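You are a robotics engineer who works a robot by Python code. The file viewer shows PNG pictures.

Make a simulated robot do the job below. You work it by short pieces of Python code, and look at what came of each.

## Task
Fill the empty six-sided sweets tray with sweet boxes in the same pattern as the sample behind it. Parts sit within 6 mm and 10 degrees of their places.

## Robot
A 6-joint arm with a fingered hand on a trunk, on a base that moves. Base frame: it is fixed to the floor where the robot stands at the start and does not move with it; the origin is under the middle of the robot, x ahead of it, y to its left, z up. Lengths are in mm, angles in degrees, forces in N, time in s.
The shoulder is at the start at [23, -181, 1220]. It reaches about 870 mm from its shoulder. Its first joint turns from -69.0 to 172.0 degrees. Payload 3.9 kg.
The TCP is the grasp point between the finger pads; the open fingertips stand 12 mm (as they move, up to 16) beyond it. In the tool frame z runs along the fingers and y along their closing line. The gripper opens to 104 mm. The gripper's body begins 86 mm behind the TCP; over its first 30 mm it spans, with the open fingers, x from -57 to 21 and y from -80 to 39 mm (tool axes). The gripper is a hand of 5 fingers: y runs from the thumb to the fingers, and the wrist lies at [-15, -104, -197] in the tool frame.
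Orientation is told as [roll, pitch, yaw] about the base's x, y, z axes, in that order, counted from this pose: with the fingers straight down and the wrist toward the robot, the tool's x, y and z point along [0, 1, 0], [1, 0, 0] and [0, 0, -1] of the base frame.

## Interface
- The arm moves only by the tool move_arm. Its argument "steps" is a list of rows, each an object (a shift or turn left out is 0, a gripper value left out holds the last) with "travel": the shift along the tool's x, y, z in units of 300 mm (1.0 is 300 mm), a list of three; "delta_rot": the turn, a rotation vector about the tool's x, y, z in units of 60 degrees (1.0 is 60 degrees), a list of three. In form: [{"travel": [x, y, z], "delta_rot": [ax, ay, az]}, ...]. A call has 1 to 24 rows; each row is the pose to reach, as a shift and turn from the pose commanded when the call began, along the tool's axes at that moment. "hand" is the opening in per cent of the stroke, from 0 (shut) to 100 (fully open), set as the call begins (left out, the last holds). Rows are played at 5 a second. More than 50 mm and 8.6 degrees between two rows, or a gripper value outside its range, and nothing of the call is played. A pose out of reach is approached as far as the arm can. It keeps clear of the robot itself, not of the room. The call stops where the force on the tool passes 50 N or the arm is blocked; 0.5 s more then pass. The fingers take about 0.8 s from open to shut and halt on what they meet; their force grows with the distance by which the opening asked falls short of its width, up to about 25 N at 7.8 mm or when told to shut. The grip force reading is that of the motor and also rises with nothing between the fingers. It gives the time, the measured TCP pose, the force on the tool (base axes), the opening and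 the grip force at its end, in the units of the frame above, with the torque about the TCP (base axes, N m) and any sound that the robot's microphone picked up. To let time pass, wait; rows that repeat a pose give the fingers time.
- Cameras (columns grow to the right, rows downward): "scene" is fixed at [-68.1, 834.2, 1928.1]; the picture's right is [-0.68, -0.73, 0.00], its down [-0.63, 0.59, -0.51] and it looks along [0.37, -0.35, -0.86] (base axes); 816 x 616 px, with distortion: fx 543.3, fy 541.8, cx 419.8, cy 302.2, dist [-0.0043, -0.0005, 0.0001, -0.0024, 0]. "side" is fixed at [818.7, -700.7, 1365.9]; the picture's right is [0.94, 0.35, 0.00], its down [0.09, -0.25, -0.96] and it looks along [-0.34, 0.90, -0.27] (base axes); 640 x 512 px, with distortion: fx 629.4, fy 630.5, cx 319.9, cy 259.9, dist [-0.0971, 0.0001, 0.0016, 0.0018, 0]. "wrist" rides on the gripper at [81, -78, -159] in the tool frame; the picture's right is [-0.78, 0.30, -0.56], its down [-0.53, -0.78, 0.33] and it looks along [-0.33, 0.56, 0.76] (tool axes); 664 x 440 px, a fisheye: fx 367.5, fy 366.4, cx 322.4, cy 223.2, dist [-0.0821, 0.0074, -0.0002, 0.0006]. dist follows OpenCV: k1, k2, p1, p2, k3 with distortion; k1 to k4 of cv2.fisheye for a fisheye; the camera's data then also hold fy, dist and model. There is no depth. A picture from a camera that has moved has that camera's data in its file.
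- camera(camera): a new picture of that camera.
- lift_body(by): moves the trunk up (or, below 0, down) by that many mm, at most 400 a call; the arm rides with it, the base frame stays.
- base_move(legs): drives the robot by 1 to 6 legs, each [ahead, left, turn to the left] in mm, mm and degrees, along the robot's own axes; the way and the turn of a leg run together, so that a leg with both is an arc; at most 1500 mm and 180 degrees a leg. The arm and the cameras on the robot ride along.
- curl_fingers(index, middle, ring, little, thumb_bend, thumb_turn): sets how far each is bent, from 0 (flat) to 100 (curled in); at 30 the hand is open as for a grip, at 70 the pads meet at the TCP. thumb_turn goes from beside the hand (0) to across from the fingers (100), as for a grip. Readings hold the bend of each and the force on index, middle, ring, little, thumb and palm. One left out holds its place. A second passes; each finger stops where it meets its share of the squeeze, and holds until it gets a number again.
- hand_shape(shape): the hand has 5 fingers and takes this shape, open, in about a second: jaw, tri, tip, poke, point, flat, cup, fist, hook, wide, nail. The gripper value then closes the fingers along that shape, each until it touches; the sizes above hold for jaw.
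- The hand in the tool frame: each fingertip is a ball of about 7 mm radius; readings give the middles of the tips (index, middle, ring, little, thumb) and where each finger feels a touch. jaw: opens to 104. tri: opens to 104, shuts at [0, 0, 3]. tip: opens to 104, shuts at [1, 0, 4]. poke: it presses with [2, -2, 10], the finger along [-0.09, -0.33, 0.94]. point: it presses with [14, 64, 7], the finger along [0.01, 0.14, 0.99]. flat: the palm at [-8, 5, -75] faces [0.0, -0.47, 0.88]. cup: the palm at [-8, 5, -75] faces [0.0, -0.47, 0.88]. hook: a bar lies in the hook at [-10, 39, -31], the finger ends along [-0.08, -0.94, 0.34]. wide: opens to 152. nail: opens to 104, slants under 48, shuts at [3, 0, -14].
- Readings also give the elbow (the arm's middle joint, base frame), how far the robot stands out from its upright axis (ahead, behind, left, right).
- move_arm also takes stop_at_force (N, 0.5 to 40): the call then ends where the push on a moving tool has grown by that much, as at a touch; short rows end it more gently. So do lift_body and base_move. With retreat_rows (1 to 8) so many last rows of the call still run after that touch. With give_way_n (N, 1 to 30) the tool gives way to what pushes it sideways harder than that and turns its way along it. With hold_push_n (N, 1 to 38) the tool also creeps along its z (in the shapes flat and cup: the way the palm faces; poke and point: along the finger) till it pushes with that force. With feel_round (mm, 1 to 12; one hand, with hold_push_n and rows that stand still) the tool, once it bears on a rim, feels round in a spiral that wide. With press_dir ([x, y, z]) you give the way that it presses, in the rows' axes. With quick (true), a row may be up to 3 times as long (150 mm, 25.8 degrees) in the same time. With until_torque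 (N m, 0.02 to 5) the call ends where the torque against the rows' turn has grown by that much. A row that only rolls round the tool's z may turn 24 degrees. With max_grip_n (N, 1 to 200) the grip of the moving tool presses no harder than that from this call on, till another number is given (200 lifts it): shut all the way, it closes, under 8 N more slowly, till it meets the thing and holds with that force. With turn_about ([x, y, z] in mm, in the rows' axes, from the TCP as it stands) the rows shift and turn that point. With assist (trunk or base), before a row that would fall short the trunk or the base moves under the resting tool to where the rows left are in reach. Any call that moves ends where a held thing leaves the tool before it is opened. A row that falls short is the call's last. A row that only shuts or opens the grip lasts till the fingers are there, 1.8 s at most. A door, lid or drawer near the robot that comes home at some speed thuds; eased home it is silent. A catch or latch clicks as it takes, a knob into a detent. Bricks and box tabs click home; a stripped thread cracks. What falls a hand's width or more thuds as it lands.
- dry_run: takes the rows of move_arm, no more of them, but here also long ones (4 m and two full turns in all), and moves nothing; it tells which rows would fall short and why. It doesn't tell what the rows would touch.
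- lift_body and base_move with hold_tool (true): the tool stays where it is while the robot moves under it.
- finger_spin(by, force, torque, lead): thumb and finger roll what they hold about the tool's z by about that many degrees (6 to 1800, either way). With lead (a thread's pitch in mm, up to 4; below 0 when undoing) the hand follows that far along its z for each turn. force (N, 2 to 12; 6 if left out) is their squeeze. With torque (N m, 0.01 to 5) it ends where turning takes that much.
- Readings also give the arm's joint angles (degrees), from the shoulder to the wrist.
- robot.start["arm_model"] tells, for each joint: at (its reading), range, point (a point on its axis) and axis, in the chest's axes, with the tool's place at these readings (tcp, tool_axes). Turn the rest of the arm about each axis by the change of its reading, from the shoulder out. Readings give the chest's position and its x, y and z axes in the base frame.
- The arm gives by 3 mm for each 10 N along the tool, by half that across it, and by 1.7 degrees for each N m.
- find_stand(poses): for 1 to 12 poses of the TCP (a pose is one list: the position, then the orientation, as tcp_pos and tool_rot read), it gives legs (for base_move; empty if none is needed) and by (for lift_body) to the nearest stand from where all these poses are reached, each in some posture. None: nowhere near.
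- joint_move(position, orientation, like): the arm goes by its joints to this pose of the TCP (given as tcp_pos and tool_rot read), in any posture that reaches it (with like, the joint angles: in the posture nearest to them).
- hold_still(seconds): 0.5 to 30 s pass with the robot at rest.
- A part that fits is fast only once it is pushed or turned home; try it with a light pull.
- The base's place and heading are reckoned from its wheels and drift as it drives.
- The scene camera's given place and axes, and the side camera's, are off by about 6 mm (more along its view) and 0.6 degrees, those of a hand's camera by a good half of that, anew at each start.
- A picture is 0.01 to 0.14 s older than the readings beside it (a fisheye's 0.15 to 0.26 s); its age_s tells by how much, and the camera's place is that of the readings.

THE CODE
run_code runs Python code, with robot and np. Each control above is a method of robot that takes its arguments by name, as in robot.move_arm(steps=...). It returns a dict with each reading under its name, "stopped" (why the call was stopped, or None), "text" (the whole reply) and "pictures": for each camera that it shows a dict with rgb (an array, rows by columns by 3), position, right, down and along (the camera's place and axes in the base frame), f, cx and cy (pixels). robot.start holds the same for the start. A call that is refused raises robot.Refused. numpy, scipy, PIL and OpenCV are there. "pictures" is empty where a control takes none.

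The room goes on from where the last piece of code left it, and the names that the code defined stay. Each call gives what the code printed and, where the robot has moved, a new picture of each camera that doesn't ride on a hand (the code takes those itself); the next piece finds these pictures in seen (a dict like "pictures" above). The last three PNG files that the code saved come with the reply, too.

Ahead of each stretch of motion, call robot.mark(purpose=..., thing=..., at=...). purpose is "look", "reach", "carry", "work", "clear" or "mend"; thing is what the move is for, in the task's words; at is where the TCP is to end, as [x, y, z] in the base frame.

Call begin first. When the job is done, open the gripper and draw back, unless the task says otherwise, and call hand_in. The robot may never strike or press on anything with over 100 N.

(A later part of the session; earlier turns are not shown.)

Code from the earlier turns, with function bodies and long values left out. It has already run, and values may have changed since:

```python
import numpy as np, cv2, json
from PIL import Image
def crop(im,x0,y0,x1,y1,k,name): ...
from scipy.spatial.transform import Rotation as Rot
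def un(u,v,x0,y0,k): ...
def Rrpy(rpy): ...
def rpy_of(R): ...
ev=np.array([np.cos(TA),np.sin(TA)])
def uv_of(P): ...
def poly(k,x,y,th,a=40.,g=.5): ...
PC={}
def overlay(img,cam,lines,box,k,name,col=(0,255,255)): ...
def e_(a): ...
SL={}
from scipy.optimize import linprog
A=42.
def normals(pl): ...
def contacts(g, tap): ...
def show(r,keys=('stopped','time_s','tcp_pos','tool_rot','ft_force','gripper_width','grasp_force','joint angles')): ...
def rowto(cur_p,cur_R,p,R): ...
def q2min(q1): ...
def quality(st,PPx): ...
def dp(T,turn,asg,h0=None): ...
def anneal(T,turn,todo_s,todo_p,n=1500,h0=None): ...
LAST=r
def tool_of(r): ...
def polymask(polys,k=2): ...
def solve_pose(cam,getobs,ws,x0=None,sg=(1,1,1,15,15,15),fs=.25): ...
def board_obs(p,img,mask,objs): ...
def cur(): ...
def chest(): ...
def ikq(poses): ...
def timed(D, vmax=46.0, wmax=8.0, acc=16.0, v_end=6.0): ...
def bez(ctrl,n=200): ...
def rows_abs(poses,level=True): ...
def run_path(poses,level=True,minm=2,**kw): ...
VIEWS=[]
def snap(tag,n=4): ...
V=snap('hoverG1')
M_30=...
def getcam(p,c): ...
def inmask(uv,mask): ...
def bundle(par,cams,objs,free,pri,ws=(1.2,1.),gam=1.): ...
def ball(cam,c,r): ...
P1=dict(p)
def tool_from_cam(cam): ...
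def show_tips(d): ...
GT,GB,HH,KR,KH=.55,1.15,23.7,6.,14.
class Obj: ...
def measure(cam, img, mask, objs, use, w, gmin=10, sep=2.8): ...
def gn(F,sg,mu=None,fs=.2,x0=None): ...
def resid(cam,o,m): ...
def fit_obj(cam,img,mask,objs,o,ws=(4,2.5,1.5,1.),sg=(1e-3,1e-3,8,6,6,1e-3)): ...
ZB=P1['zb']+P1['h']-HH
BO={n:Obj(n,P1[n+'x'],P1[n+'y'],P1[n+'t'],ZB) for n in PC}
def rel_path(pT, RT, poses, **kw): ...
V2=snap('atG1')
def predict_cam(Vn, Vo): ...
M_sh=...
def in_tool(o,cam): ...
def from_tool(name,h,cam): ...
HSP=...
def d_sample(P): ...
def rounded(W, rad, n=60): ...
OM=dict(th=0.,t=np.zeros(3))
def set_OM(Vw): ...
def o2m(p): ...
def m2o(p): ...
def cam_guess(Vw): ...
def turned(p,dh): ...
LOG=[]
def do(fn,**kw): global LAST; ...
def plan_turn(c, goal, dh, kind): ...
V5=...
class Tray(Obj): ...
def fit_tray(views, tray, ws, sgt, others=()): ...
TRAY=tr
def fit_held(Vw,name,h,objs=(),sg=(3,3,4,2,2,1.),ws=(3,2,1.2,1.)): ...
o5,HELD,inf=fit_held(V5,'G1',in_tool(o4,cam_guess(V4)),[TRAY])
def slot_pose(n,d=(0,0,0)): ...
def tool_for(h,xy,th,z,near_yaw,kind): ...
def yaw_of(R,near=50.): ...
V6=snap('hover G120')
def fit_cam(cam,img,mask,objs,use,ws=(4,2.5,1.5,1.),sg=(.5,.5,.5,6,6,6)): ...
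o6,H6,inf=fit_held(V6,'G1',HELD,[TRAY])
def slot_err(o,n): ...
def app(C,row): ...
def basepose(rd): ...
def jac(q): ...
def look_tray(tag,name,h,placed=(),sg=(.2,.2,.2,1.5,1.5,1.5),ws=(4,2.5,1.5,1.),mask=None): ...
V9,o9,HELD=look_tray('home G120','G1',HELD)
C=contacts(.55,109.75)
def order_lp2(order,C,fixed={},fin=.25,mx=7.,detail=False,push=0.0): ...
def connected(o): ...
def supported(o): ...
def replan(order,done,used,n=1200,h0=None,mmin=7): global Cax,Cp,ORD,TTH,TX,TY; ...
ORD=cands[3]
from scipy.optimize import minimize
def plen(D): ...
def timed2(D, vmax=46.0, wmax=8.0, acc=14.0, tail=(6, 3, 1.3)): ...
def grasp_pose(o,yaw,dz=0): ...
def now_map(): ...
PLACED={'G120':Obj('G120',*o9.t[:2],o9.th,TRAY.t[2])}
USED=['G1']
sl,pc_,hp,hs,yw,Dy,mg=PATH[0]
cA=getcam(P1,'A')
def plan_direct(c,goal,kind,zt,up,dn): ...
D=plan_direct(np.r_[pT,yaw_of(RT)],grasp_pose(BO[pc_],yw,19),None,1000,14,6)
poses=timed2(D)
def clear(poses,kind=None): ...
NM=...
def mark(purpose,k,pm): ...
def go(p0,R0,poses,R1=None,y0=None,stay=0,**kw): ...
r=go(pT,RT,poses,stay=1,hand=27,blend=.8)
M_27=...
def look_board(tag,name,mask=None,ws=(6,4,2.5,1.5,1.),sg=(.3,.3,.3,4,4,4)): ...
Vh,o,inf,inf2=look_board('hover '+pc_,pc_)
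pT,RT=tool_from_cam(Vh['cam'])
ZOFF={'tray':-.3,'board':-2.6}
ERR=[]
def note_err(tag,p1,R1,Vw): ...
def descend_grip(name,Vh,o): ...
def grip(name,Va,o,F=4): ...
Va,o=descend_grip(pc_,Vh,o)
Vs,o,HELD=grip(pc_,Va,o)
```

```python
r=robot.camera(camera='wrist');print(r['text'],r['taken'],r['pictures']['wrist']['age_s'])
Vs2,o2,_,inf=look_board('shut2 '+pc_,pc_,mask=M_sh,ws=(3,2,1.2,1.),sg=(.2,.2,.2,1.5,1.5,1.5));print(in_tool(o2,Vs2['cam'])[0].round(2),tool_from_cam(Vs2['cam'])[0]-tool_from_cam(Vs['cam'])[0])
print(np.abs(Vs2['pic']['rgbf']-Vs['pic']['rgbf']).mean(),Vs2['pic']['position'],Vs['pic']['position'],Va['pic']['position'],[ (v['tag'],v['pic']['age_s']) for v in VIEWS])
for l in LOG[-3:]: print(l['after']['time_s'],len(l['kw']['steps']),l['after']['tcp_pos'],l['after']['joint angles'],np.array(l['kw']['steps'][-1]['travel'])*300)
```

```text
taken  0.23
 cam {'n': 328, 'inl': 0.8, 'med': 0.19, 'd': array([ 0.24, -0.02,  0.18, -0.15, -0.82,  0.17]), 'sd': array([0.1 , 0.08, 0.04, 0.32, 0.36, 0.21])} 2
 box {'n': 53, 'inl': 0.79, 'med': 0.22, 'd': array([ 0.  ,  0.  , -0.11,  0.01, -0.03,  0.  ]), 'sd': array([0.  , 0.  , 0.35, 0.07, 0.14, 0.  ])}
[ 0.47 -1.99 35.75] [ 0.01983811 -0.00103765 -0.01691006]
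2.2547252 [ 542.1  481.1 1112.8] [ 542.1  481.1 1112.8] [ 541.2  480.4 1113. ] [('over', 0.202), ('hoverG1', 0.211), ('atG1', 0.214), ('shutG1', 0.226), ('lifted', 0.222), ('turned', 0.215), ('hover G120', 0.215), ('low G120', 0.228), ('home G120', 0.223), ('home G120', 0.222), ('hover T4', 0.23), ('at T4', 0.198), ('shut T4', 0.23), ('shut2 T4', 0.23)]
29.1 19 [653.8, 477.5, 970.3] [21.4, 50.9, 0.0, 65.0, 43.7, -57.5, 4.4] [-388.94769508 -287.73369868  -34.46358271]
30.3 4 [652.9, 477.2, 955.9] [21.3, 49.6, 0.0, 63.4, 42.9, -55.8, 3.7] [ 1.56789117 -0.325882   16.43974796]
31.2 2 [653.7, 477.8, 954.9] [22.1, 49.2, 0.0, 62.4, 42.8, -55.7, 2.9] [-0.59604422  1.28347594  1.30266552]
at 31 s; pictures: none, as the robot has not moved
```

```python
PSD={}   # uncertainty of each placed box (mm)
def fit_all(Vw,name,h,sgc=(.2,.2,.2,1.5,1.5,1.5),ws=(4,2.5,1.5,1.,1.),sgh=(2.5,2.5,4,1.5,1.5,.6),mask=None,c0=None):
    c0=cam_guess(Vw) if c0 is None else c0;img=Vw['pic']['rgbf'];mask=M_sh if mask is None else mask;pn_=list(PLACED)
    sg=np.r_[sgc,sgh,np.ravel([[PSD.get(n,.3)*2,PSD.get(n,.3),PSD.get(n,.3)] for n in pn_])];x=np.zeros(len(sg))
    def build(x):
        cam=c0.adj(x[:6]);D={'#':TRAY}
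        if name: D[name]=from_tool(name,h,cam).moved(x[6:12])
        for i,n in enumerate(pn_): D[n]=PLACED[n].moved(np.r_[0,0,x[12+3*i:15+3*i],0])
        return cam,D
    for w in ws:
        cam,D=build(x);M=measure(cam,img,mask,list(D.values()),list(D),w,gmin=7);ks=list(M);sl_={};k=0
        for n in ks: sl_[n]=slice(k,k+len(M[n]['S']));k+=len(M[n]['S'])
        r=np.concatenate([resid(cam,D[n],M[n]) for n in ks]);J=np.zeros((k,len(x)));wt=np.ones(k)
        if '#' in M: wt[sl_['#']]=.5
        for i in range(6):
            c2=c0.adj(x[:6]+.01*np.eye(6)[i])
            for n in ks:
                if n!=name: J[sl_[n],i]=(resid(c2,D[n],M[n])-r[sl_[n]])/.01
            if name in M: J[sl_[name],6+i]=(resid(cam,from_tool(name,h,cam).moved(x[6:12]+.01*np.eye(6)[i]),M[name])-r[sl_[name]])/.01
        for j,n in enumerate(pn_):
            if n in M:
                for i in range(3): J[sl_[n],12+3*j+i]=(resid(cam,PLACED[n].moved(np.r_[0,0,x[12+3*j:15+3*j]+.01*np.eye(3)[i],0]),M[n])-r[sl_[n]])/.01
        dx=np.zeros(len(x));fs=max(.2,w/5)
        for it in range(10):
            rr=r+J@dx;f=fs*(2 if it<3 else 1);W=wt/(1+(rr/(2*f))**2)/fs**2/6;H=J.T@(J*W[:,None])+np.diag(1/sg**2);dx=-np.linalg.solve(H,J.T@(W*r)+x/sg**2)
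        x=x+dx
    rr=r+J@dx;sd=np.sqrt(np.diag(np.linalg.inv(H)));cam,D=build(x)
    q={n:(int(M[n]['n0']),round(float((abs(rr[sl_[n]])<.5).sum()/M[n]['n0']),2)) for n in ks}
    return cam,D,x,sd,q
def look_tray(tag,name,h,verbose=True,**kw):
    Vw=snap(tag,6);cam,D,x,sd,q=fit_all(Vw,name,h,**kw);Vw['cam']=cam;set_OM(Vw);mv=[]
    for j,n in enumerate(list(PLACED)):
        d=x[12+3*j:15+3*j];PLACED[n]=D[n]
        if n in q: PSD[n]=float(np.clip(max(sd[13+3*j:15+3*j])*1.5,.3,1.5))
        if abs(d[0])>.6 or np.hypot(*d[1:])>.3: mv.append((n,d.round(1)))
    bad={n:v for n,v in q.items() if v[1]<.7 and v[0]>12}
    print(' [%s] cam'%tag,x[:6].round(2),'sd',sd[3:6].round(2),'rim',q.get('#'),'moved',mv,'poor',bad)
    if not name: return Vw,None,None
    o=D[name];Vw['held']=o;Vw['placed']=dict(PLACED);print('   held',q.get(name),x[6:12].round(2),'sd',sd[6:12].round(2));return Vw,o,in_tool(o,cam)
def targets(sl,fin=.12,cap=3.):
    fixed={n:slot_err(o,n)[:3] for n,o in PLACED.items()};idx={n:k for k,n in enumerate(ORD)};N=21;W=10;nv=N*W;Aa=[];b=[];c=np.zeros(nv)
    def add(row,n,nn,pt,sg,entry):
        k=idx[n]*W;r=pt-SL[n][0]*A
        row[k+(3 if entry else 0):k+(5 if entry else 2)]+=sg*nn;row[k+2]+=sg*np.radians(1)*(r[0]*nn[1]-r[1]*nn[0])
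    mine=[]
    for i,j,nn,pt,gap in C:
        late=i if j=='rim' or idx[i]>idx[j] else j
        if late in fixed: continue
        for entry in(0,1):
            row=np.zeros(nv);add(row,i,nn,pt,1,entry and late==i)
            if j!='rim': add(row,j,nn,pt,-1,entry and late==j)
            row[idx[late]*W+9]=-1
            if entry: row[idx[late]*W+5:idx[late]*W+9]=1
            Aa.append(row);b.append(gap-(0 if entry else fin if late==sl else .3))
            if not entry and late==sl: mine.append((row.copy(),gap,j if late==i else i,j=='rim' or abs(gap-1.1)<1e-6))
    bd=[]
    for k,n in enumerate(ORD):
        c[k*W+5:k*W+9]=[-10,-4,-1.5,-.5];c[k*W+9]=60
        bd+=([(v,v) for v in fixed[n]] if n in fixed else [(-3.5,3.5),(-3.5,3.5),(0,0)])+[(-7,7),(-7,7),(0,1.2),(0,.6),(0,.6),(0,.6),(0,None)]
    k=idx[sl]*W
    for row,gap,m,face in mine:
        if face: c[k:k+2]-=1.*row[k:k+2]
    r=linprog(c,A_ub=np.array(Aa),b_ub=b,bounds=bd,method='highs');X=r.x.reshape(N,W);f=X[idx[sl],:2]
    # clearances of this box at offset e: gap0 - n.e
    xf=r.x.copy();xf[k:k+2]=0;xf[9::W]=0;G0=np.array([g-row@xf for row,g,m,_ in mine]);Nn=np.array([row[k:k+2] for row,_,_,_ in mine])
    gr=np.stack(np.meshgrid(np.arange(-7,7.01,.1),np.arange(-7,7.01,.1)),-1).reshape(-1,2);cl=(G0-gr@Nn.T).min(1);j=np.argmax(np.minimum(cl,cap)-.2*np.linalg.norm(gr-f,axis=1));e=gr[j]
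    fut={n:round(float(X[i,5:9].sum()-X[i,9]),1) for i,n in enumerate(ORD) if n not in fixed and X[i,5:9].sum()-X[i,9]<2.2}
    return dict(final=f,entry=e,margin=cl[j],fut=fut,G0=G0,Nn=Nn,who=[m for _,_,m,_ in mine])
def gaps(o,sl):
    # least gap from box o to the rim and to each placed neighbour
    P=TRAY.l(o.w(np.c_[o.top(),np.full(len(o.top()),HH/2)]))[:,:2];out={}
    for a in range(30,390,60):
        g=TRAY.ap-(P@e_(a));
        if g.min()<8: out['rim%d'%a]=np.sort(g)[:2].round(1) if np.sort(g)[1]<10 else round(g.min(),1)
    for n,m in PLACED.items():
        if n==sl: continue
        Q=TRAY.l(m.w(np.c_[m.top(),np.full(len(m.top()),HH)]))[:,:2]
        g=max(max((Q@v).min()-(P@v).max() for v in normals(P)),max((P@v).min()-(Q@v).max() for v in normals(Q)))
        if g<5: out[n]=round(float(g),1)
    return out
ZT=1012.
def carry(sl,name,h,Vs,yaw_goal,heading=None,hov=29.):
    tg=targets(sl);print(' targets',{k:(np.round(v,1) if k!='fut' else v) for k,v in tg.items() if k in('final','entry','margin','fut')})
    xy,th=slot_pose(sl,list(tg['entry'])+[0]);p1,R1,y1=tool_for(h,xy,th,TRAY.t[2]+hov,yaw_goal,sl[0]);pT,RT=tool_from_cam(Vs['cam'])
    y0=yaw_of(RT,Vs['yaw']);dzo=ZOFF['tray']-OM['t'][2]
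    mark('carry',name,p1-[0,0,hov]);BO.pop(name,None);USED.append(name)
    dh=0 if heading is None else heading-LAST['robot x, y, heading'][2]
    OM['t'][2]+=dzo;pT=pT+[0,0,dzo]
    if abs(dh)>2.5:
        D1,arc,D2=plan_turn(m2o(np.r_[pT,y0]),m2o(np.r_[p1,y1]),dh,sl[0]);r=go(pT,RT,timed(o2m(D1),acc=13),y0=y0);assert r['stopped'] is None,r['stopped']
        r=do('base_move',legs=[[0,0,float(dh)]]);assert r['stopped'] is None,r['stopped']
        Vt=snap('turned',4);c0=cam_guess(Vt);cam,Dd,x,sd,q=fit_all(Vt,name,h,sgc=(.3,.3,.3,4,4,4),ws=(6,4,2.5,1.5,1.),sgh=(3,3,5,2,2,.6));print(' turned',x[:12].round(1),sd[3:6].round(1),q.get('#'),q.get(name))
        if q.get('#',(0,0))[0]>60 and q['#'][1]>.6: Vt['cam']=cam;set_OM(Vt)
        if q.get(name,(0,0))[1]>.7: h=in_tool(Dd[name],cam)
        p1,R1,y1=tool_for(h,xy,th,TRAY.t[2]+hov,yaw_goal,sl[0]);pT,RT=now_map();y0=yaw_of(RT,o2m(arc[-1])[3]);c=np.r_[pT,y0];g=np.r_[p1,y1]
        D=rounded([c,np.r_[g[:2],c[2],y1],g],[(70,max(c[2]-g[2]-14,2))])
    else:
        D=plan_direct(np.r_[pT,y0],np.r_[p1,y1],sl[0],ZT+6,26,14)
    poses=timed2(D);assert clear(poses,sl[0]).min()>8,clear(poses,sl[0])
    r=go_long(pT,RT,poses,R1,y0=y0);show(r,('stopped','time_s','gripper_width','finger forces','joint angles'))
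    Vh,o,h=look_tray('hover '+sl,name,h,sgc=(.25,.25,.25,3,3,3),ws=(5,3,2,1.2,1.));note_err('hover',p1,R1,Vh);Vh['yaw']=y1;print('   at',slot_err(o,sl),gaps(o,sl));return Vh,o,h
def go_long(p0,R0,poses,R1=None,y0=None,stay=0,**kw):
    if len(poses)+stay<=24: return go(p0,R0,poses,R1,y0=y0,stay=stay,blend=.8,**kw)
    k=len(poses)//2;go(p0,R0,poses[:k],None,y0=y0,stay=stay,**kw);return go(poses[k-1][:3],Rrpy([0,0,poses[k-1][3]]),poses[k:],R1,y0=poses[k-1][3],blend=.8)
def pic(Vw,name='a.png',box=(130,130,430,440),k=4):
    ln=TRAY.lines()[:2]+[o.lines()[0] for o in PLACED.values()]+(Vw['held'].lines()[:1] if 'held' in Vw else [])
    return overlay(Vw['pic']['rgb'],Vw['cam'],ln,box,k,name,(0,255,255))
PSD['G120']=1.;Vs['yaw']=45.
Vh,o,HELD=carry(sl,pc_,HELD,Vs,yw+Dy);pic(Vh);
```

```text
targets {'final': array([0.1, 2.3]), 'entry': array([ 0.1, -3.5]), 'margin': np.float64(3.0), 'fut': {'P60': 1.9, 'W60': 1.9, 'G240': 2.0, 'G0': 1.7}}
{'stopped': None, 'time_s': 35.3, 'gripper_width': 6.3, 'finger forces': [4.8, 0.0, 0.1, 0.1, 4.7, 0.0], 'joint angles': [47.6, -6.5, 0.0, 55.0, -1.6, -65.6, -4.9]}
 [hover T150] cam [-0.06 -0.    0.03 -1.76 -1.17 -3.2 ] sd [0.55 0.52 0.33] rim (274, 0.76) moved [('G120', array([-1.8,  0.6, -1.6]))] poor {}
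   held (53, 0.92) [-0.94  1.4   1.83  0.63 -0.5   0.02] sd [1.99 0.71 1.18 0.28 0.29 0.58]
 err hover [-3.03 -1.96  2.71  0.05 -0.02  0.15]
   at [ 1.94 -7.15  1.98 31.75 -0.47  1.57] {'rim150': array([5.6, 6.9]), 'G120': 4.5}
at 35 s; pictures: scene, side, a.png
```

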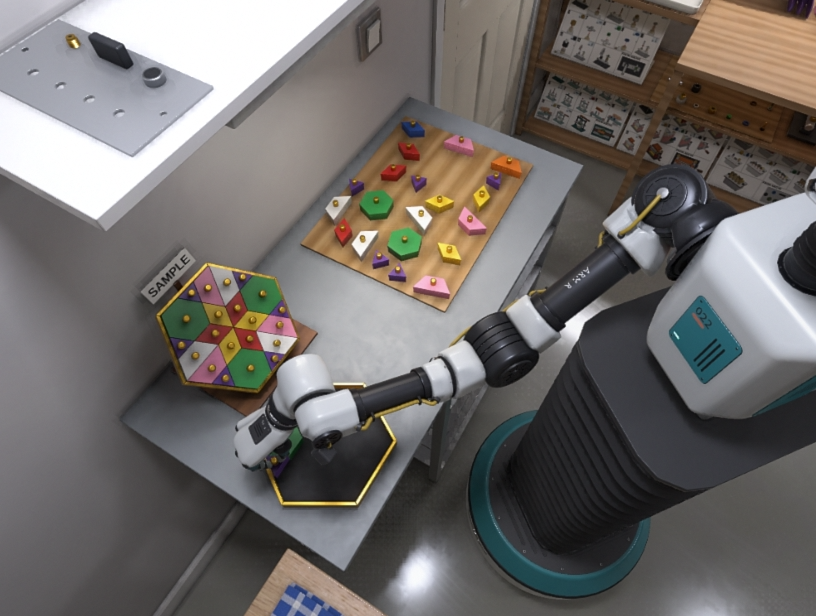

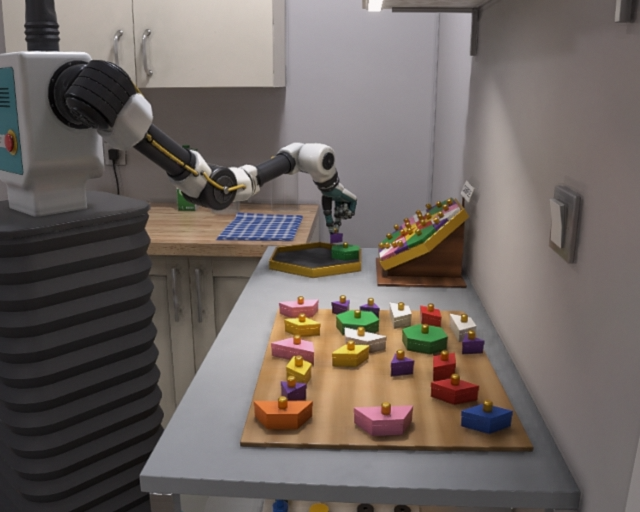

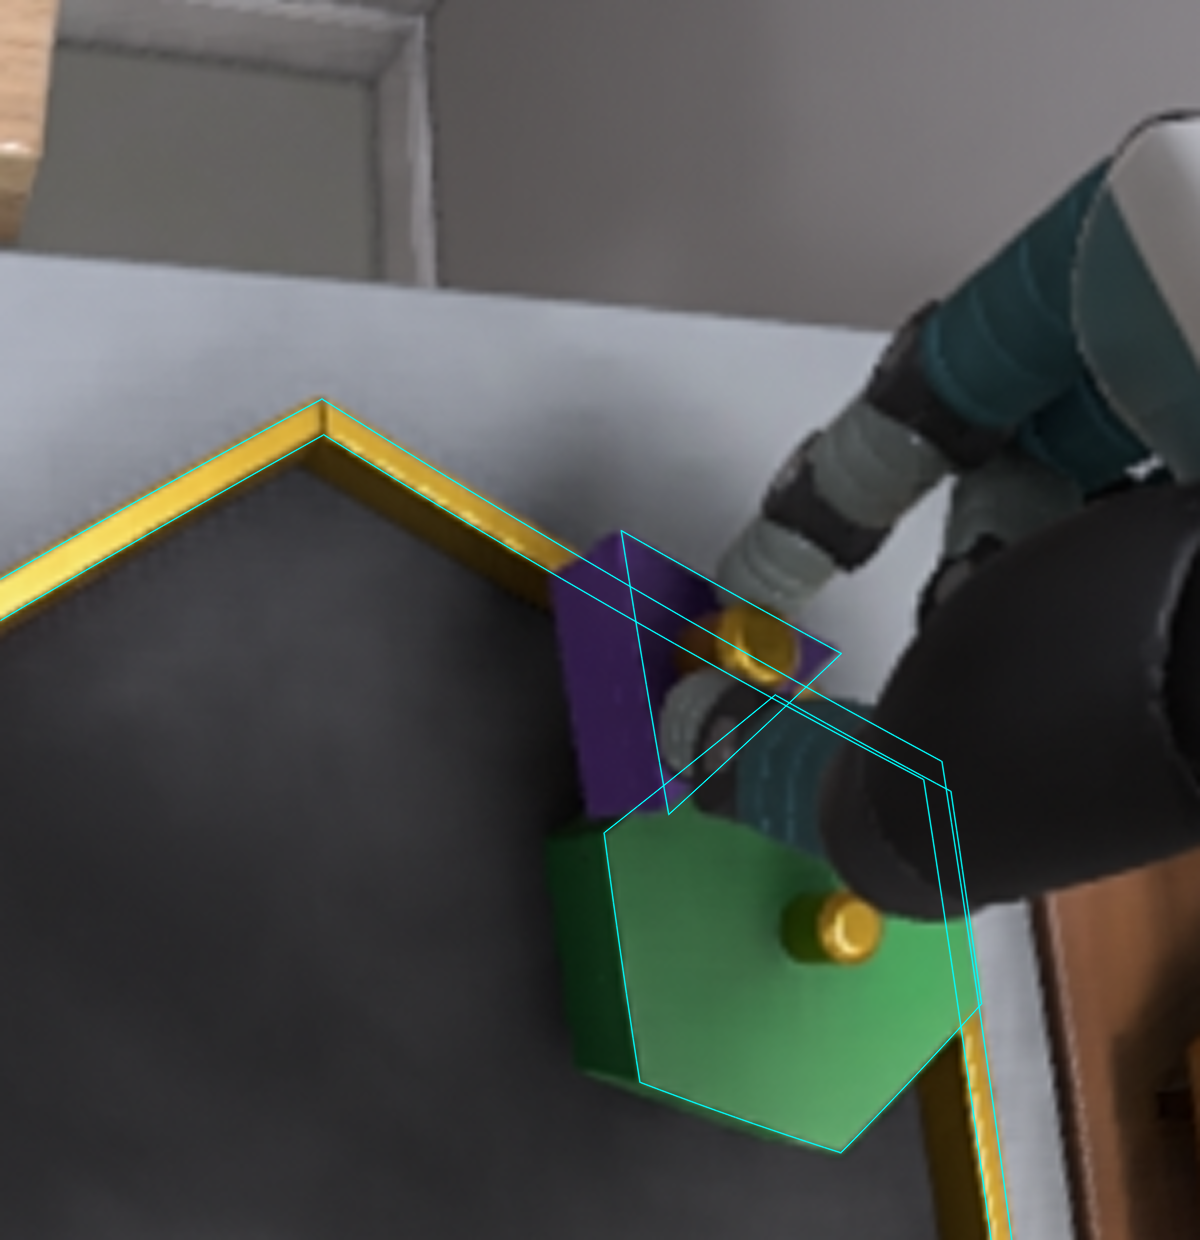

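```python
def rimres(Vw,objs,tray=None):
    tray=tray or TRAY;m=measure(Vw['cam'],Vw['pic']['rgbf'],M_sh,[tray]+objs,['#'],1.5,gmin=7)['#'];P=tray.w(m['S'][:,:3]);rr=((Vw['cam'].proj(P)-m['uv'])*m['nr']).sum(1)
    N=np.cross(m['S'][:,3:6],[0,0,1])@tray.R.T;k=((Vw['cam'].proj(P+N)-Vw['cam'].proj(P))*m['nr']).sum(1);mm=-rr/k
    print(Vw['tag'],[(ty,i,round(float(np.median(m['S'][s_,8])),2),round(float(np.median(mm[s_])),2),int(s_.sum())) for ty in range(4) for i in range(6) for s_ in[(m['S'][:,6]==ty)&(m['S'][:,7]==i)] if s_.sum()>5])
rimres(V5,[o5]);rimres(V6,[o6]);rimres(V9,[o9]);rimres(Vh,[o,PLACED['G120']])
overlay(Vh['pic']['rgb'],Vh['cam'],TRAY.lines()[:3],(150,215,280,300),10,'a.png',(0,255,255));crop(Vh['pic']['rgb'],150,215,280,300,10,'b.png');overlay(Vh['pic']['rgb'],Vh['cam'],TRAY.lines()[:3]+PLACED['G120'].lines(),(0,0,664,440),2,'c.png',(0,255,255));
```

```text
turned [(0, 1, 0.63, -0.03, 50), (0, 2, 1.03, -0.63, 50), (0, 3, 0.85, -0.24, 49), (0, 5, -0.12, 0.2, 50), (1, 0, -0.08, -0.04, 53), (1, 1, -0.65, 0.21, 53), (1, 2, -1.05, 0.18, 53), (1, 3, -0.87, 0.4, 50), (1, 5, 0.1, -0.15, 51), (2, 1, 0.59, -0.09, 50), (2, 2, 0.96, 0.07, 50), (2, 3, 0.8, -0.08, 50)]
hover G120 [(0, 1, 0.74, -0.18, 26), (0, 2, 0.65, -0.05, 31), (0, 3, 0.45, 0.06, 50), (1, 1, -0.77, 0.22, 25), (1, 2, -0.68, 0.27, 34), (1, 3, -0.48, 0.08, 53), (2, 1, 0.69, -0.19, 23), (2, 2, 0.61, -0.18, 29), (2, 3, 0.42, -0.26, 50), (2, 4, 0.31, -0.03, 33)]
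home G120 [(0, 1, 0.87, -0.19, 20), (0, 2, 0.76, -0.09, 33), (0, 3, 0.52, 0.05, 47), (1, 1, -0.9, 0.26, 21), (1, 2, -0.79, 0.33, 37), (1, 3, -0.55, 0.09, 49), (2, 1, 0.8, -0.1, 23), (2, 2, 0.7, -0.06, 32), (2, 3, 0.48, -0.24, 49)]
hover T150 [(0, 1, 0.84, -0.43, 16), (0, 2, 0.45, 0.09, 16), (0, 3, 0.12, 0.22, 50), (0, 4, 0.19, 0.16, 23), (1, 1, -0.87, 0.19, 18), (1, 2, -0.47, 0.21, 19), (1, 3, -0.15, -0.16, 53), (1, 4, -0.22, -0.41, 24), (2, 1, 0.78, -0.07, 12), (2, 2, 0.42, -0.35, 19), (2, 4, 0.18, 0.05, 24)]
at 35 s; pictures: a.png, b.png, c.png
```

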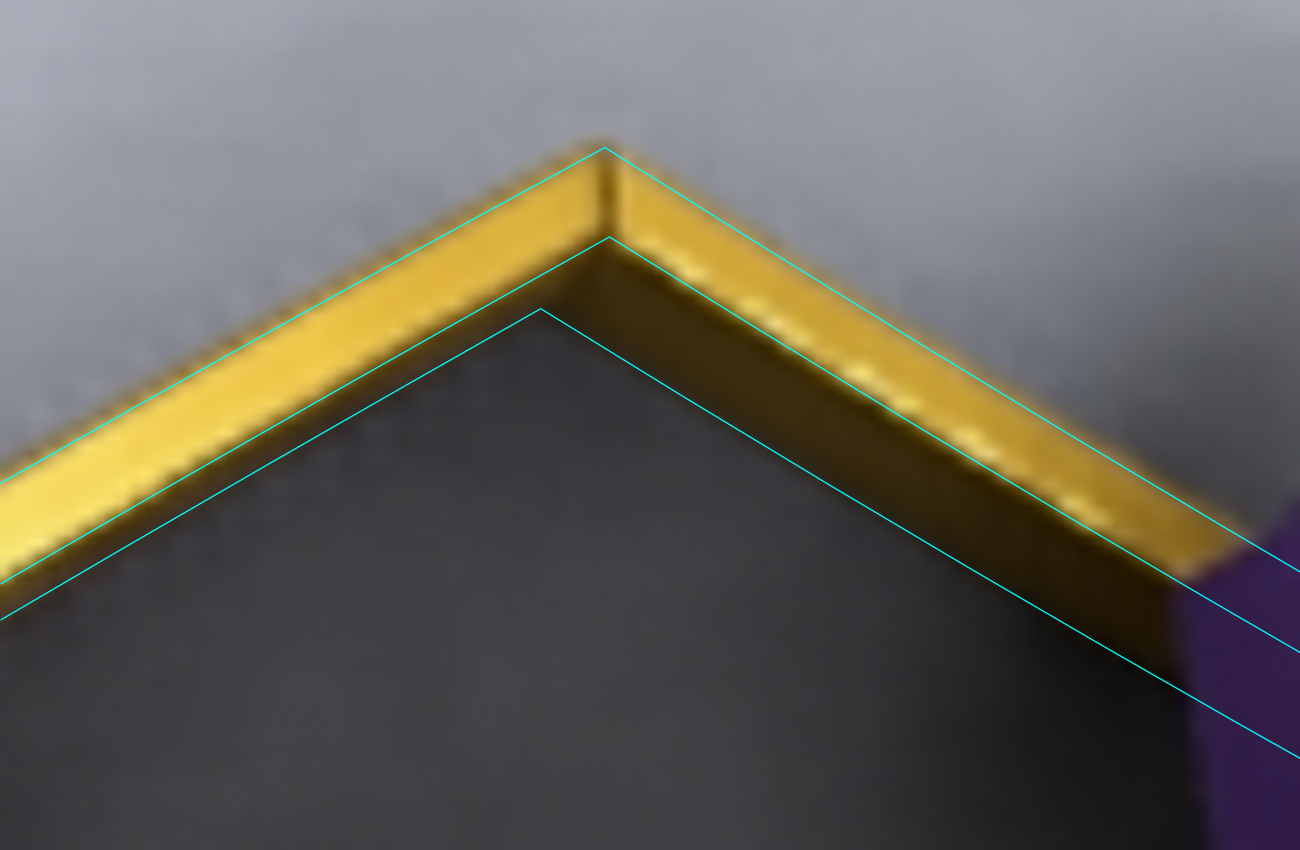

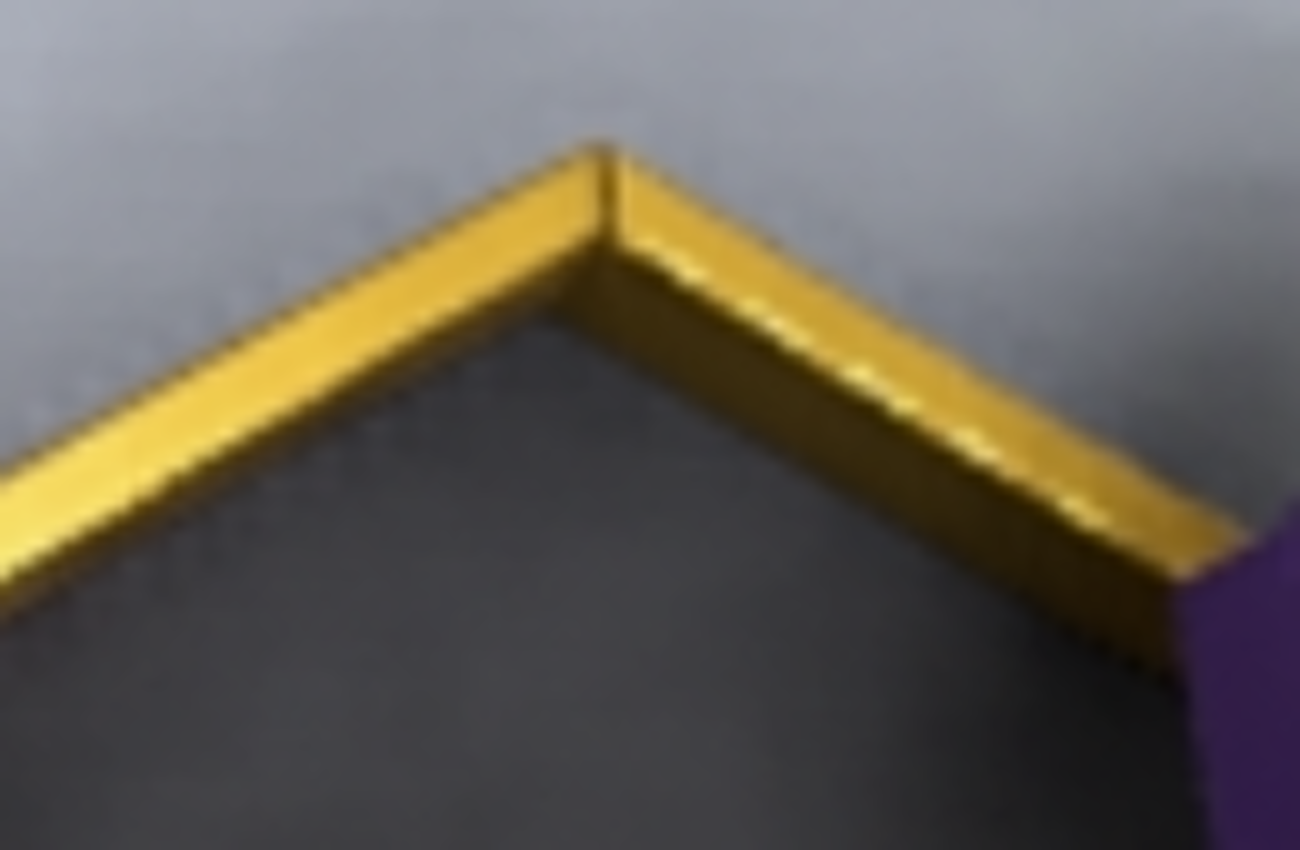

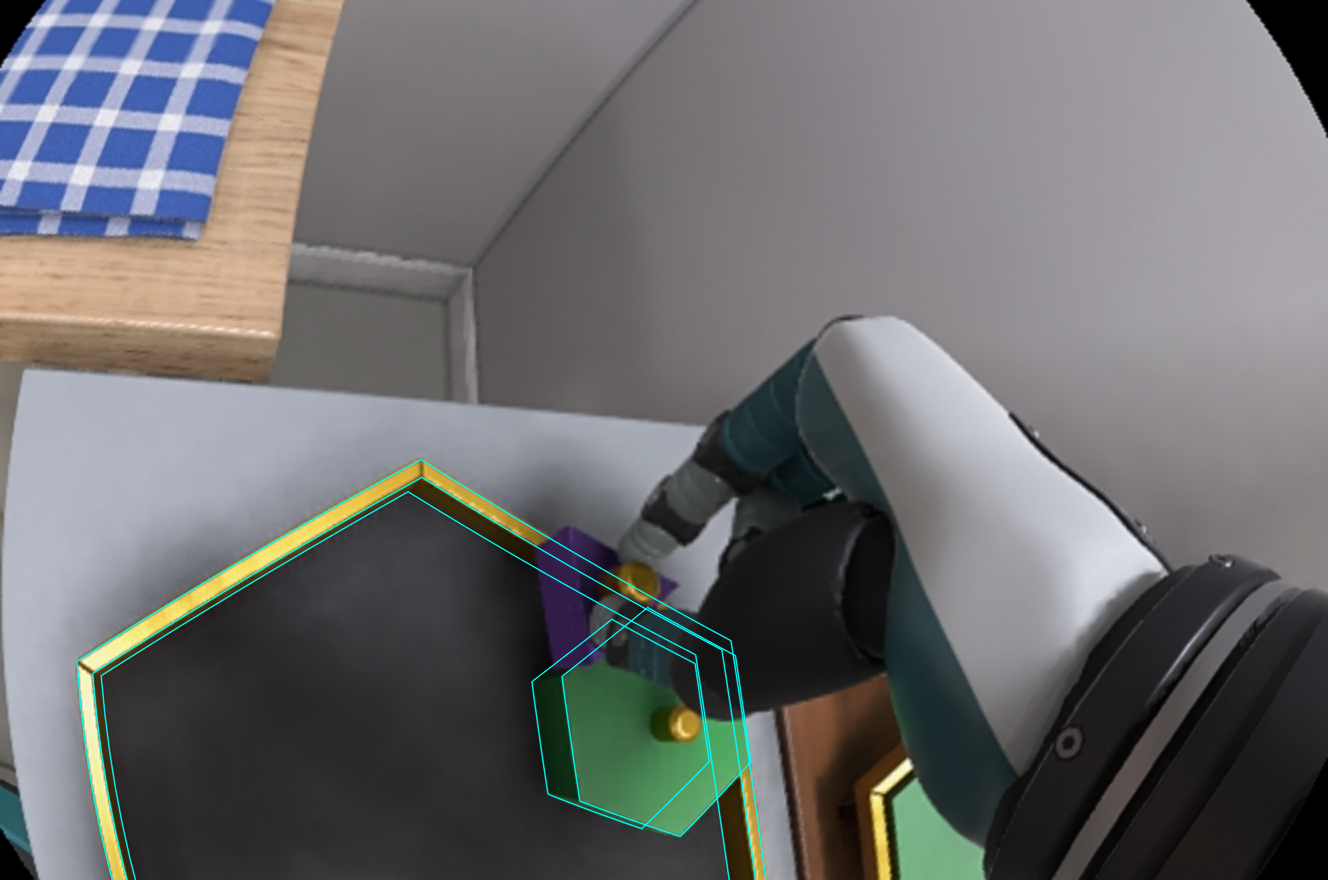

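```python
C=contacts(.55,109.65)
def ideal_plan():
    idx={n:k for k,n in enumerate(ORD)};N=21;W=9;nv=N*W;Aa=[];b=[];c=np.zeros(nv)
    for i,j,nn,pt,gap in C:
        late=i if j=='rim' or idx[i]>idx[j] else j
        for entry in(0,1):
            row=np.zeros(nv)
            for n,sg in((i,1),(j,-1)):
                if n!='rim': k=idx[n]*W+(3 if entry and late==n else 0);row[k:k+2]+=sg*nn
            if entry: row[idx[late]*W+5:idx[late]*W+9]=1
            elif j=='rim' or abs(gap-1.1)<1e-6: k=idx[late]*W;c[k:k+2]-=.05*row[k:k+2]
            Aa.append(row);b.append(gap-(0 if entry else .1))
    for k in range(N): c[k*W+5:k*W+9]=[-10,-4,-1.5,-.5]
    r=linprog(c,A_ub=np.array(Aa),b_ub=b,bounds=[(-3.3,3.3),(-3.3,3.3),(0,0),(-7,7),(-7,7),(0,1.2),(0,.6),(0,.6),(0,.6)]*N,method='highs');X=r.x.reshape(N,W)
    return {n:X[k,:2] for k,n in enumerate(ORD)},{n:X[k,5:].sum() for k,n in enumerate(ORD)}
IDEAL,IM=ideal_plan();print({n:(IDEAL[n].round(1).tolist(),round(float(IM[n]),1)) for n in ORD})
def _samples(s,C,step=1.5):
    c=s.l(C);out=[]
    for ty,pl,z in((0,s.top(),HH),(1,s.bot(),0.)):
        N=normals(pl);fr_=((c[:2]-pl)*N).sum(1)/(c[2]-z)
        for i in range(len(pl)):
            a,b=pl[i],pl[(i+1)%len(pl)];L=np.linalg.norm(b-a);fr=fr_[i]
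            if fr*fr_[i-1]<0 and min(abs(fr),abs(fr_[i-1]))>.04 and max(fr,fr_[i-1])>.15:
                for zz in (np.arange(2.5,12,1.5) if ty else np.arange(17.5,22,1.5)): out.append(np.r_[a,zz,0,0,1,2+ty,i,fr])
            if ty==1 and fr<.11: continue
            if ty==0 and .02<fr<.09: continue
            for f in np.linspace(2.5/L,1-2.5/L,int(L/step)): out.append(np.r_[a+(b-a)*f,z,(b-a)/L,0,ty,i,fr])
    return np.array(out)
Obj.samples=_samples
m=measure(V2['cam'],V2['pic']['rgbf'],M_30,[Obj(n,P1[n+'x'],P1[n+'y'],P1[n+'t'],ZB) for n in PC if n!='G1'],list(PC),1.5)
for n in m:
    ob=Obj(n,P1[n+'x'],P1[n+'y'],P1[n+'t'],ZB);ob=fit_obj(V2['cam'],V2['pic']['rgbf'],M_30,[],ob,ws=(1.5,1))[0];S=m[n]['S'];rr=resid(V2['cam'],ob,m[n]);sgn=np.sign(((m[n]['uv']-V2['cam'].proj(ob.w(np.c_[0*S[:,:2],S[:,2]])))*m[n]['nr']).sum(1))
    print(n,[(ty,round(float(np.median(-(rr*sgn)[S[:,6]==ty])),2)) for ty in range(4) if (S[:,6]==ty).sum()>2],end=';')
cam,D,x,sd,q=fit_all(Vh,pc_,HELD,c0=Vh['cam'],ws=(2,1.2,1.));print();print(x[:12].round(2),sd[:12].round(2),q)
Vh['cam']=cam;o=D[pc_];HELD=in_tool(o,cam);set_OM(Vh);print(slot_err(o,sl))
```

```text
{'G120': ([-0.6, 1.0], 3.0), 'T150': ([0.0, 2.0], 3.0), 'T90': ([-1.7, 1.0], 3.0), 'W180': ([-0.6, 0.9], 3.0), 'P180': ([-0.7, 1.9], 3.0), 'T210': ([-2.8, 2.9], 3.0), 'R150': ([-2.4, 2.0], 3.0), 'Y90': ([-2.3, -0.1], 3.0), 'P60': ([-1.7, 1.0], 2.4), 'W60': ([-2.6, 1.5], 2.4), 'Y210': ([-1.9, 1.7], 3.0), 'G240': ([-2.4, 2.2], 2.0), 'T270': ([-3.3, -1.0], 3.0), 'R270': ([-3.0, 1.3], 2.6), 'W300': ([-3.3, -1.0], 3.0), 'P300': ([-3.3, -1.5], 3.0), 'T330': ([-0.8, -3.3], 3.0), 'T30': ([-0.8, 3.3], 3.0), 'Y330': ([-2.0, -2.5], 2.9), 'R30': ([-2.0, 2.5], 2.6), 'G0': ([-3.1, 2.6], 2.6)}
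blue [(0, 0.09), (1, -0.29)];P1 [(0, -0.03), (2, -0.75), (3, 0.24)];R1 [(0, -0.05), (1, -0.11), (2, -0.26), (3, 0.3)];R2 [(0, 0.01), (1, -0.12), (2, -0.29), (3, 0.13)];T2 [(0, -0.07), (1, -0.12), (2, -0.62), (3, 0.0)];T3 [(0, 0.1), (1, -0.04), (3, 0.15)];Y2 [(0, -0.23)];G2 [(0, -0.07), (1, 0.0), (2, -0.18), (3, 0.28)];W1 [(1, 0.08), (3, 0.02)];W2 [(0, 0.05), (1, 0.02), (2, -1.45), (3, 0.22)];P2 [(0, -0.24), (1, 0.17)];
[-0.02 -0.03 -0.02 -0.05  0.1  -0.1   0.81  0.21  0.7  -0.04  0.11 -0.08] [0.11 0.11 0.07 0.48 0.45 0.28 0.63 0.34 0.44 0.22 0.22 0.45] {'#': (274, 0.77), 'T4': (73, 0.88), 'G120': (112, 0.71)}
[ 1.54 -7.16  2.67 31.74  0.37  1.52]
at 35 s; pictures: none, as the robot has not moved
```

```python
def _samples2(s,C,step=1.5):
    S=_samples(s,C,step);return S[S[:,6]!=2]
Obj.samples=_samples2
def ideal_plan(rmax=3.3):
    idx={n:k for k,n in enumerate(ORD)};N=21;W=9;nv=N*W;Aa=[];b=[];c=np.zeros(nv)
    for i,j,nn,pt,gap in C:
        late=i if j=='rim' or idx[i]>idx[j] else j
        for entry in(0,1):
            row=np.zeros(nv)
            for n,sg in((i,1),(j,-1)):
                if n!='rim': k=idx[n]*W+(3 if entry and late==n else 0);row[k:k+2]+=sg*nn
            if entry: row[idx[late]*W+5:idx[late]*W+9]=1
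            elif j=='rim' or abs(gap-1.1)<1e-6: k=idx[late]*W;c[k:k+2]-=.05*row[k:k+2]
            Aa.append(row);b.append(gap-(0 if entry else .1))
    for k in range(N):
        c[k*W+5:k*W+9]=[-10,-4,-1.5,-.5]
        for a in range(0,360,15): row=np.zeros(nv);row[k*W:k*W+2]=e_(a);Aa.append(row);b.append(rmax)
    r=linprog(c,A_ub=np.array(Aa),b_ub=b,bounds=[(-4,4),(-4,4),(0,0),(-7,7),(-7,7),(0,1.2),(0,.6),(0,.6),(0,.6)]*N,method='highs');X=r.x.reshape(N,W)
    return {n:X[k,:2] for k,n in enumerate(ORD)},{n:X[k,5:].sum() for k,n in enumerate(ORD)}
IDEAL,IM=ideal_plan();print({n:(IDEAL[n].round(1).tolist(),round(float(IM[n]),1)) for n in ORD})
def entry_of(sl,cap=2.8,th=0.):
    # exact clearance of the box over a grid of offsets, against the rim and the measured neighbours
    P=poly(sl[0],*(SL[sl][0]*A),SL[sl][1]+th,A,GT);gr=np.stack(np.meshgrid(np.arange(-7,7.01,.1),np.arange(-7,7.01,.1)),-1).reshape(-1,2)
    cl=np.min([TRAY.ap-.15-(P@e_(a)).max()-gr@e_(a) for a in range(30,390,60)],0)
    for n,m in PLACED.items():
        if n==sl or np.linalg.norm(SL[n][0]-SL[sl][0])>2.3: continue
        Q=TRAY.l(m.w(np.c_[m.top(),np.full(len(m.top()),HH)]))[:,:2]
        cl=np.minimum(cl,np.max([(Q@v).min()-(P@v).max()-gr@v for v in np.vstack([normals(P),-normals(Q)])],0))
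    j=np.argmax(np.minimum(cl,cap)-.1*np.linalg.norm(gr-IDEAL[sl],axis=1));return gr[j],cl[j]
def targets(sl):
    e,m=entry_of(sl);return dict(final=IDEAL[sl],entry=e,margin=m)
def lower(sl,name,h,Vh,z=1.5,off=None,**kw):
    e,m=entry_of(sl);e=e if off is None else np.array(off);print(' entry',e.round(1),'margin',round(m,2))
    xy,th=slot_pose(sl,list(e)+[0]);p1,R1,y1=tool_for(h,xy,th,TRAY.t[2]+z,Vh['yaw'],sl[0]);pT,RT=tool_from_cam(Vh['cam']);c=np.r_[pT,yaw_of(RT,y1)];g=np.r_[p1,y1]
    zb=Vh['held'].t[2]-TRAY.t[2];d=max(0,min(zb-HH-1.5,c[2]-g[2]-6));a=np.r_[g[:2],c[2]-d,y1]
    n=max(1,int(np.ceil(max(np.linalg.norm((a-c)[:3])/5,abs(y1-c[3])/4))));L=a[2]-g[2];k=max(1,int(np.ceil((L-4)/6)))
    poses=np.vstack([np.linspace(c,a,n+1)[1:],[a-[0,0,s_,0] for s_ in list(np.linspace(0,L-4,k+1)[1:])+[L-1.3,L]]])
    f=np.linalg.norm((a-c)[:3]);mark('carry',name,p1)
    r=go(pT,RT,poses,R1,blend=max(f,.01)/(f+L),stop_at_force=3.5,**kw);show(r,('stopped','time_s','ft_force','finger forces','joint angles'))
    Vl,o,h=look_tray('low '+sl,name,h);note_err('low',p1,R1,Vl);Vl['yaw']=y1;print('   at',slot_err(o,sl),gaps(o,sl));return Vl,o,h
def slide(sl,name,h,Vl,off=None,z=0.,th_=0.,F=5,**kw):
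    f=IDEAL[sl] if off is None else np.array(off);xy,th=slot_pose(sl,list(f)+[th_]);p1,R1,y1=tool_for(h,xy,th,TRAY.t[2]+z,Vl['yaw'],sl[0]);pT,RT=tool_from_cam(Vl['cam'])
    c=np.r_[pT,yaw_of(RT,y1)];g=np.r_[p1,y1];L=np.linalg.norm((g-c)[:3]);fs=(.4,.75,.93,1.) if L>3 else (.6,1.,1.)
    poses=np.array([c+(g-c)*f_ for f_ in fs]);poses[:,2]=c[2]+(g[2]-c[2])*np.array(fs)**(2 if g[2]<c[2] else .3);poses[1:,3]=y1;mark('carry',name,p1)
    r=go(pT,RT,poses,R1,blend=.7,stop_at_force=F,**kw);show(r,('stopped','time_s','ft_force','finger forces','joint angles'))
    Vs,o,h=look_tray('home '+sl,name,h);note_err('slide',p1,R1,Vs);Vs['yaw']=y1;print('   at',slot_err(o,sl),'want',np.round(f,1),gaps(o,sl));return Vs,o,h
Vl,o,HELD=lower(sl,pc_,HELD,Vh,max_grip_n=2.5);pic(Vl,'a.png',(200,200,400,420),5)
Vs,o,HELD=slide(sl,pc_,HELD,Vl);pic(Vs,'b.png',(200,200,400,420),5);
```

```text
{'G120': ([-0.6, 1.0], 3.0), 'T150': ([0.0, 2.0], 3.0), 'T90': ([-1.7, 1.0], 3.0), 'W180': ([-0.6, 0.9], 3.0), 'P180': ([-0.7, 1.9], 3.0), 'T210': ([-2.4, 2.2], 3.0), 'R150': ([-2.4, 2.0], 3.0), 'Y90': ([-2.3, -0.1], 3.0), 'P60': ([-1.7, 1.0], 2.4), 'W60': ([-2.6, 1.5], 2.4), 'Y210': ([-1.9, 1.7], 3.0), 'G240': ([-2.4, 2.2], 2.0), 'T270': ([-3.2, -1.0], 3.0), 'R270': ([-3.0, 1.3], 2.6), 'W300': ([-3.2, -1.0], 3.0), 'P300': ([-2.9, -1.5], 3.0), 'T330': ([-0.7, -3.2], 3.0), 'T30': ([-0.7, 3.2], 3.0), 'Y330': ([-2.0, -2.5], 2.9), 'R30': ([-2.0, 2.5], 2.6), 'G0': ([-2.6, 2.0], 2.6)}
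 entry [ 1.2 -1.4] margin 2.81
{'stopped': None, 'time_s': 37.3, 'ft_force': [0.4, 0.1, 2.9], 'finger forces': [3.8, 0.1, 0.1, 0.0, 5.1, 0.0], 'joint angles': [47.7, -7.0, 0.0, 48.5, -5.3, -58.7, -1.4]}
 [low T150] cam [ 0.01  0.16  0.03 -1.03  1.98  1.38] sd [0.37 0.39 0.24] rim (247, 0.6) moved [] poor {'#': (247, 0.6), 'T4': (58, 0.52), 'G120': (86, 0.64)}
   held (58, 0.52) [ 0.5  -0.24  1.03 -0.42  0.63  0.42] sd [1.01 0.53 0.79 0.28 0.3  0.5 ]
 err low [-0.22  1.15 -0.06  0.05  0.3   0.03]
   at [-0.94 -1.51  1.06  1.86  0.54 -0.1 ] {'rim150': array([0.9, 1.6]), 'G120': 4.5}
{'stopped': None, 'time_s': 38.2, 'ft_force': [-1.9, -1.4, 6.6], 'finger forces': [3.3, 0.0, 0.0, 0.0, 8.9, 0.0], 'joint angles': [48.5, -6.9, 0.0, 46.9, -6.0, -58.2, -0.3]}
 [home T150] cam [ 0.17 -0.13  0.14 -0.36 -1.3   0.08] sd [0.38 0.39 0.25] rim (194, 0.69) moved [] poor {'#': (194, 0.69), 'T4': (58, 0.5), 'G120': (85, 0.69)}
   held (58, 0.5) [ 0.15  1.03  1.31 -0.78 -0.19  0.34] sd [1.27 0.57 0.92 0.32 0.3  0.52]
 err slide [-2.38  0.21  1.62  0.13 -0.27  0.23]
   at [-1.14 -1.25  1.54  1.95  0.49  0.66] want [0. 2.] {'rim150': array([0.3, 1.4]), 'G120': 4.3}
at 38 s; pictures: scene, side, a.png, b.png
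```

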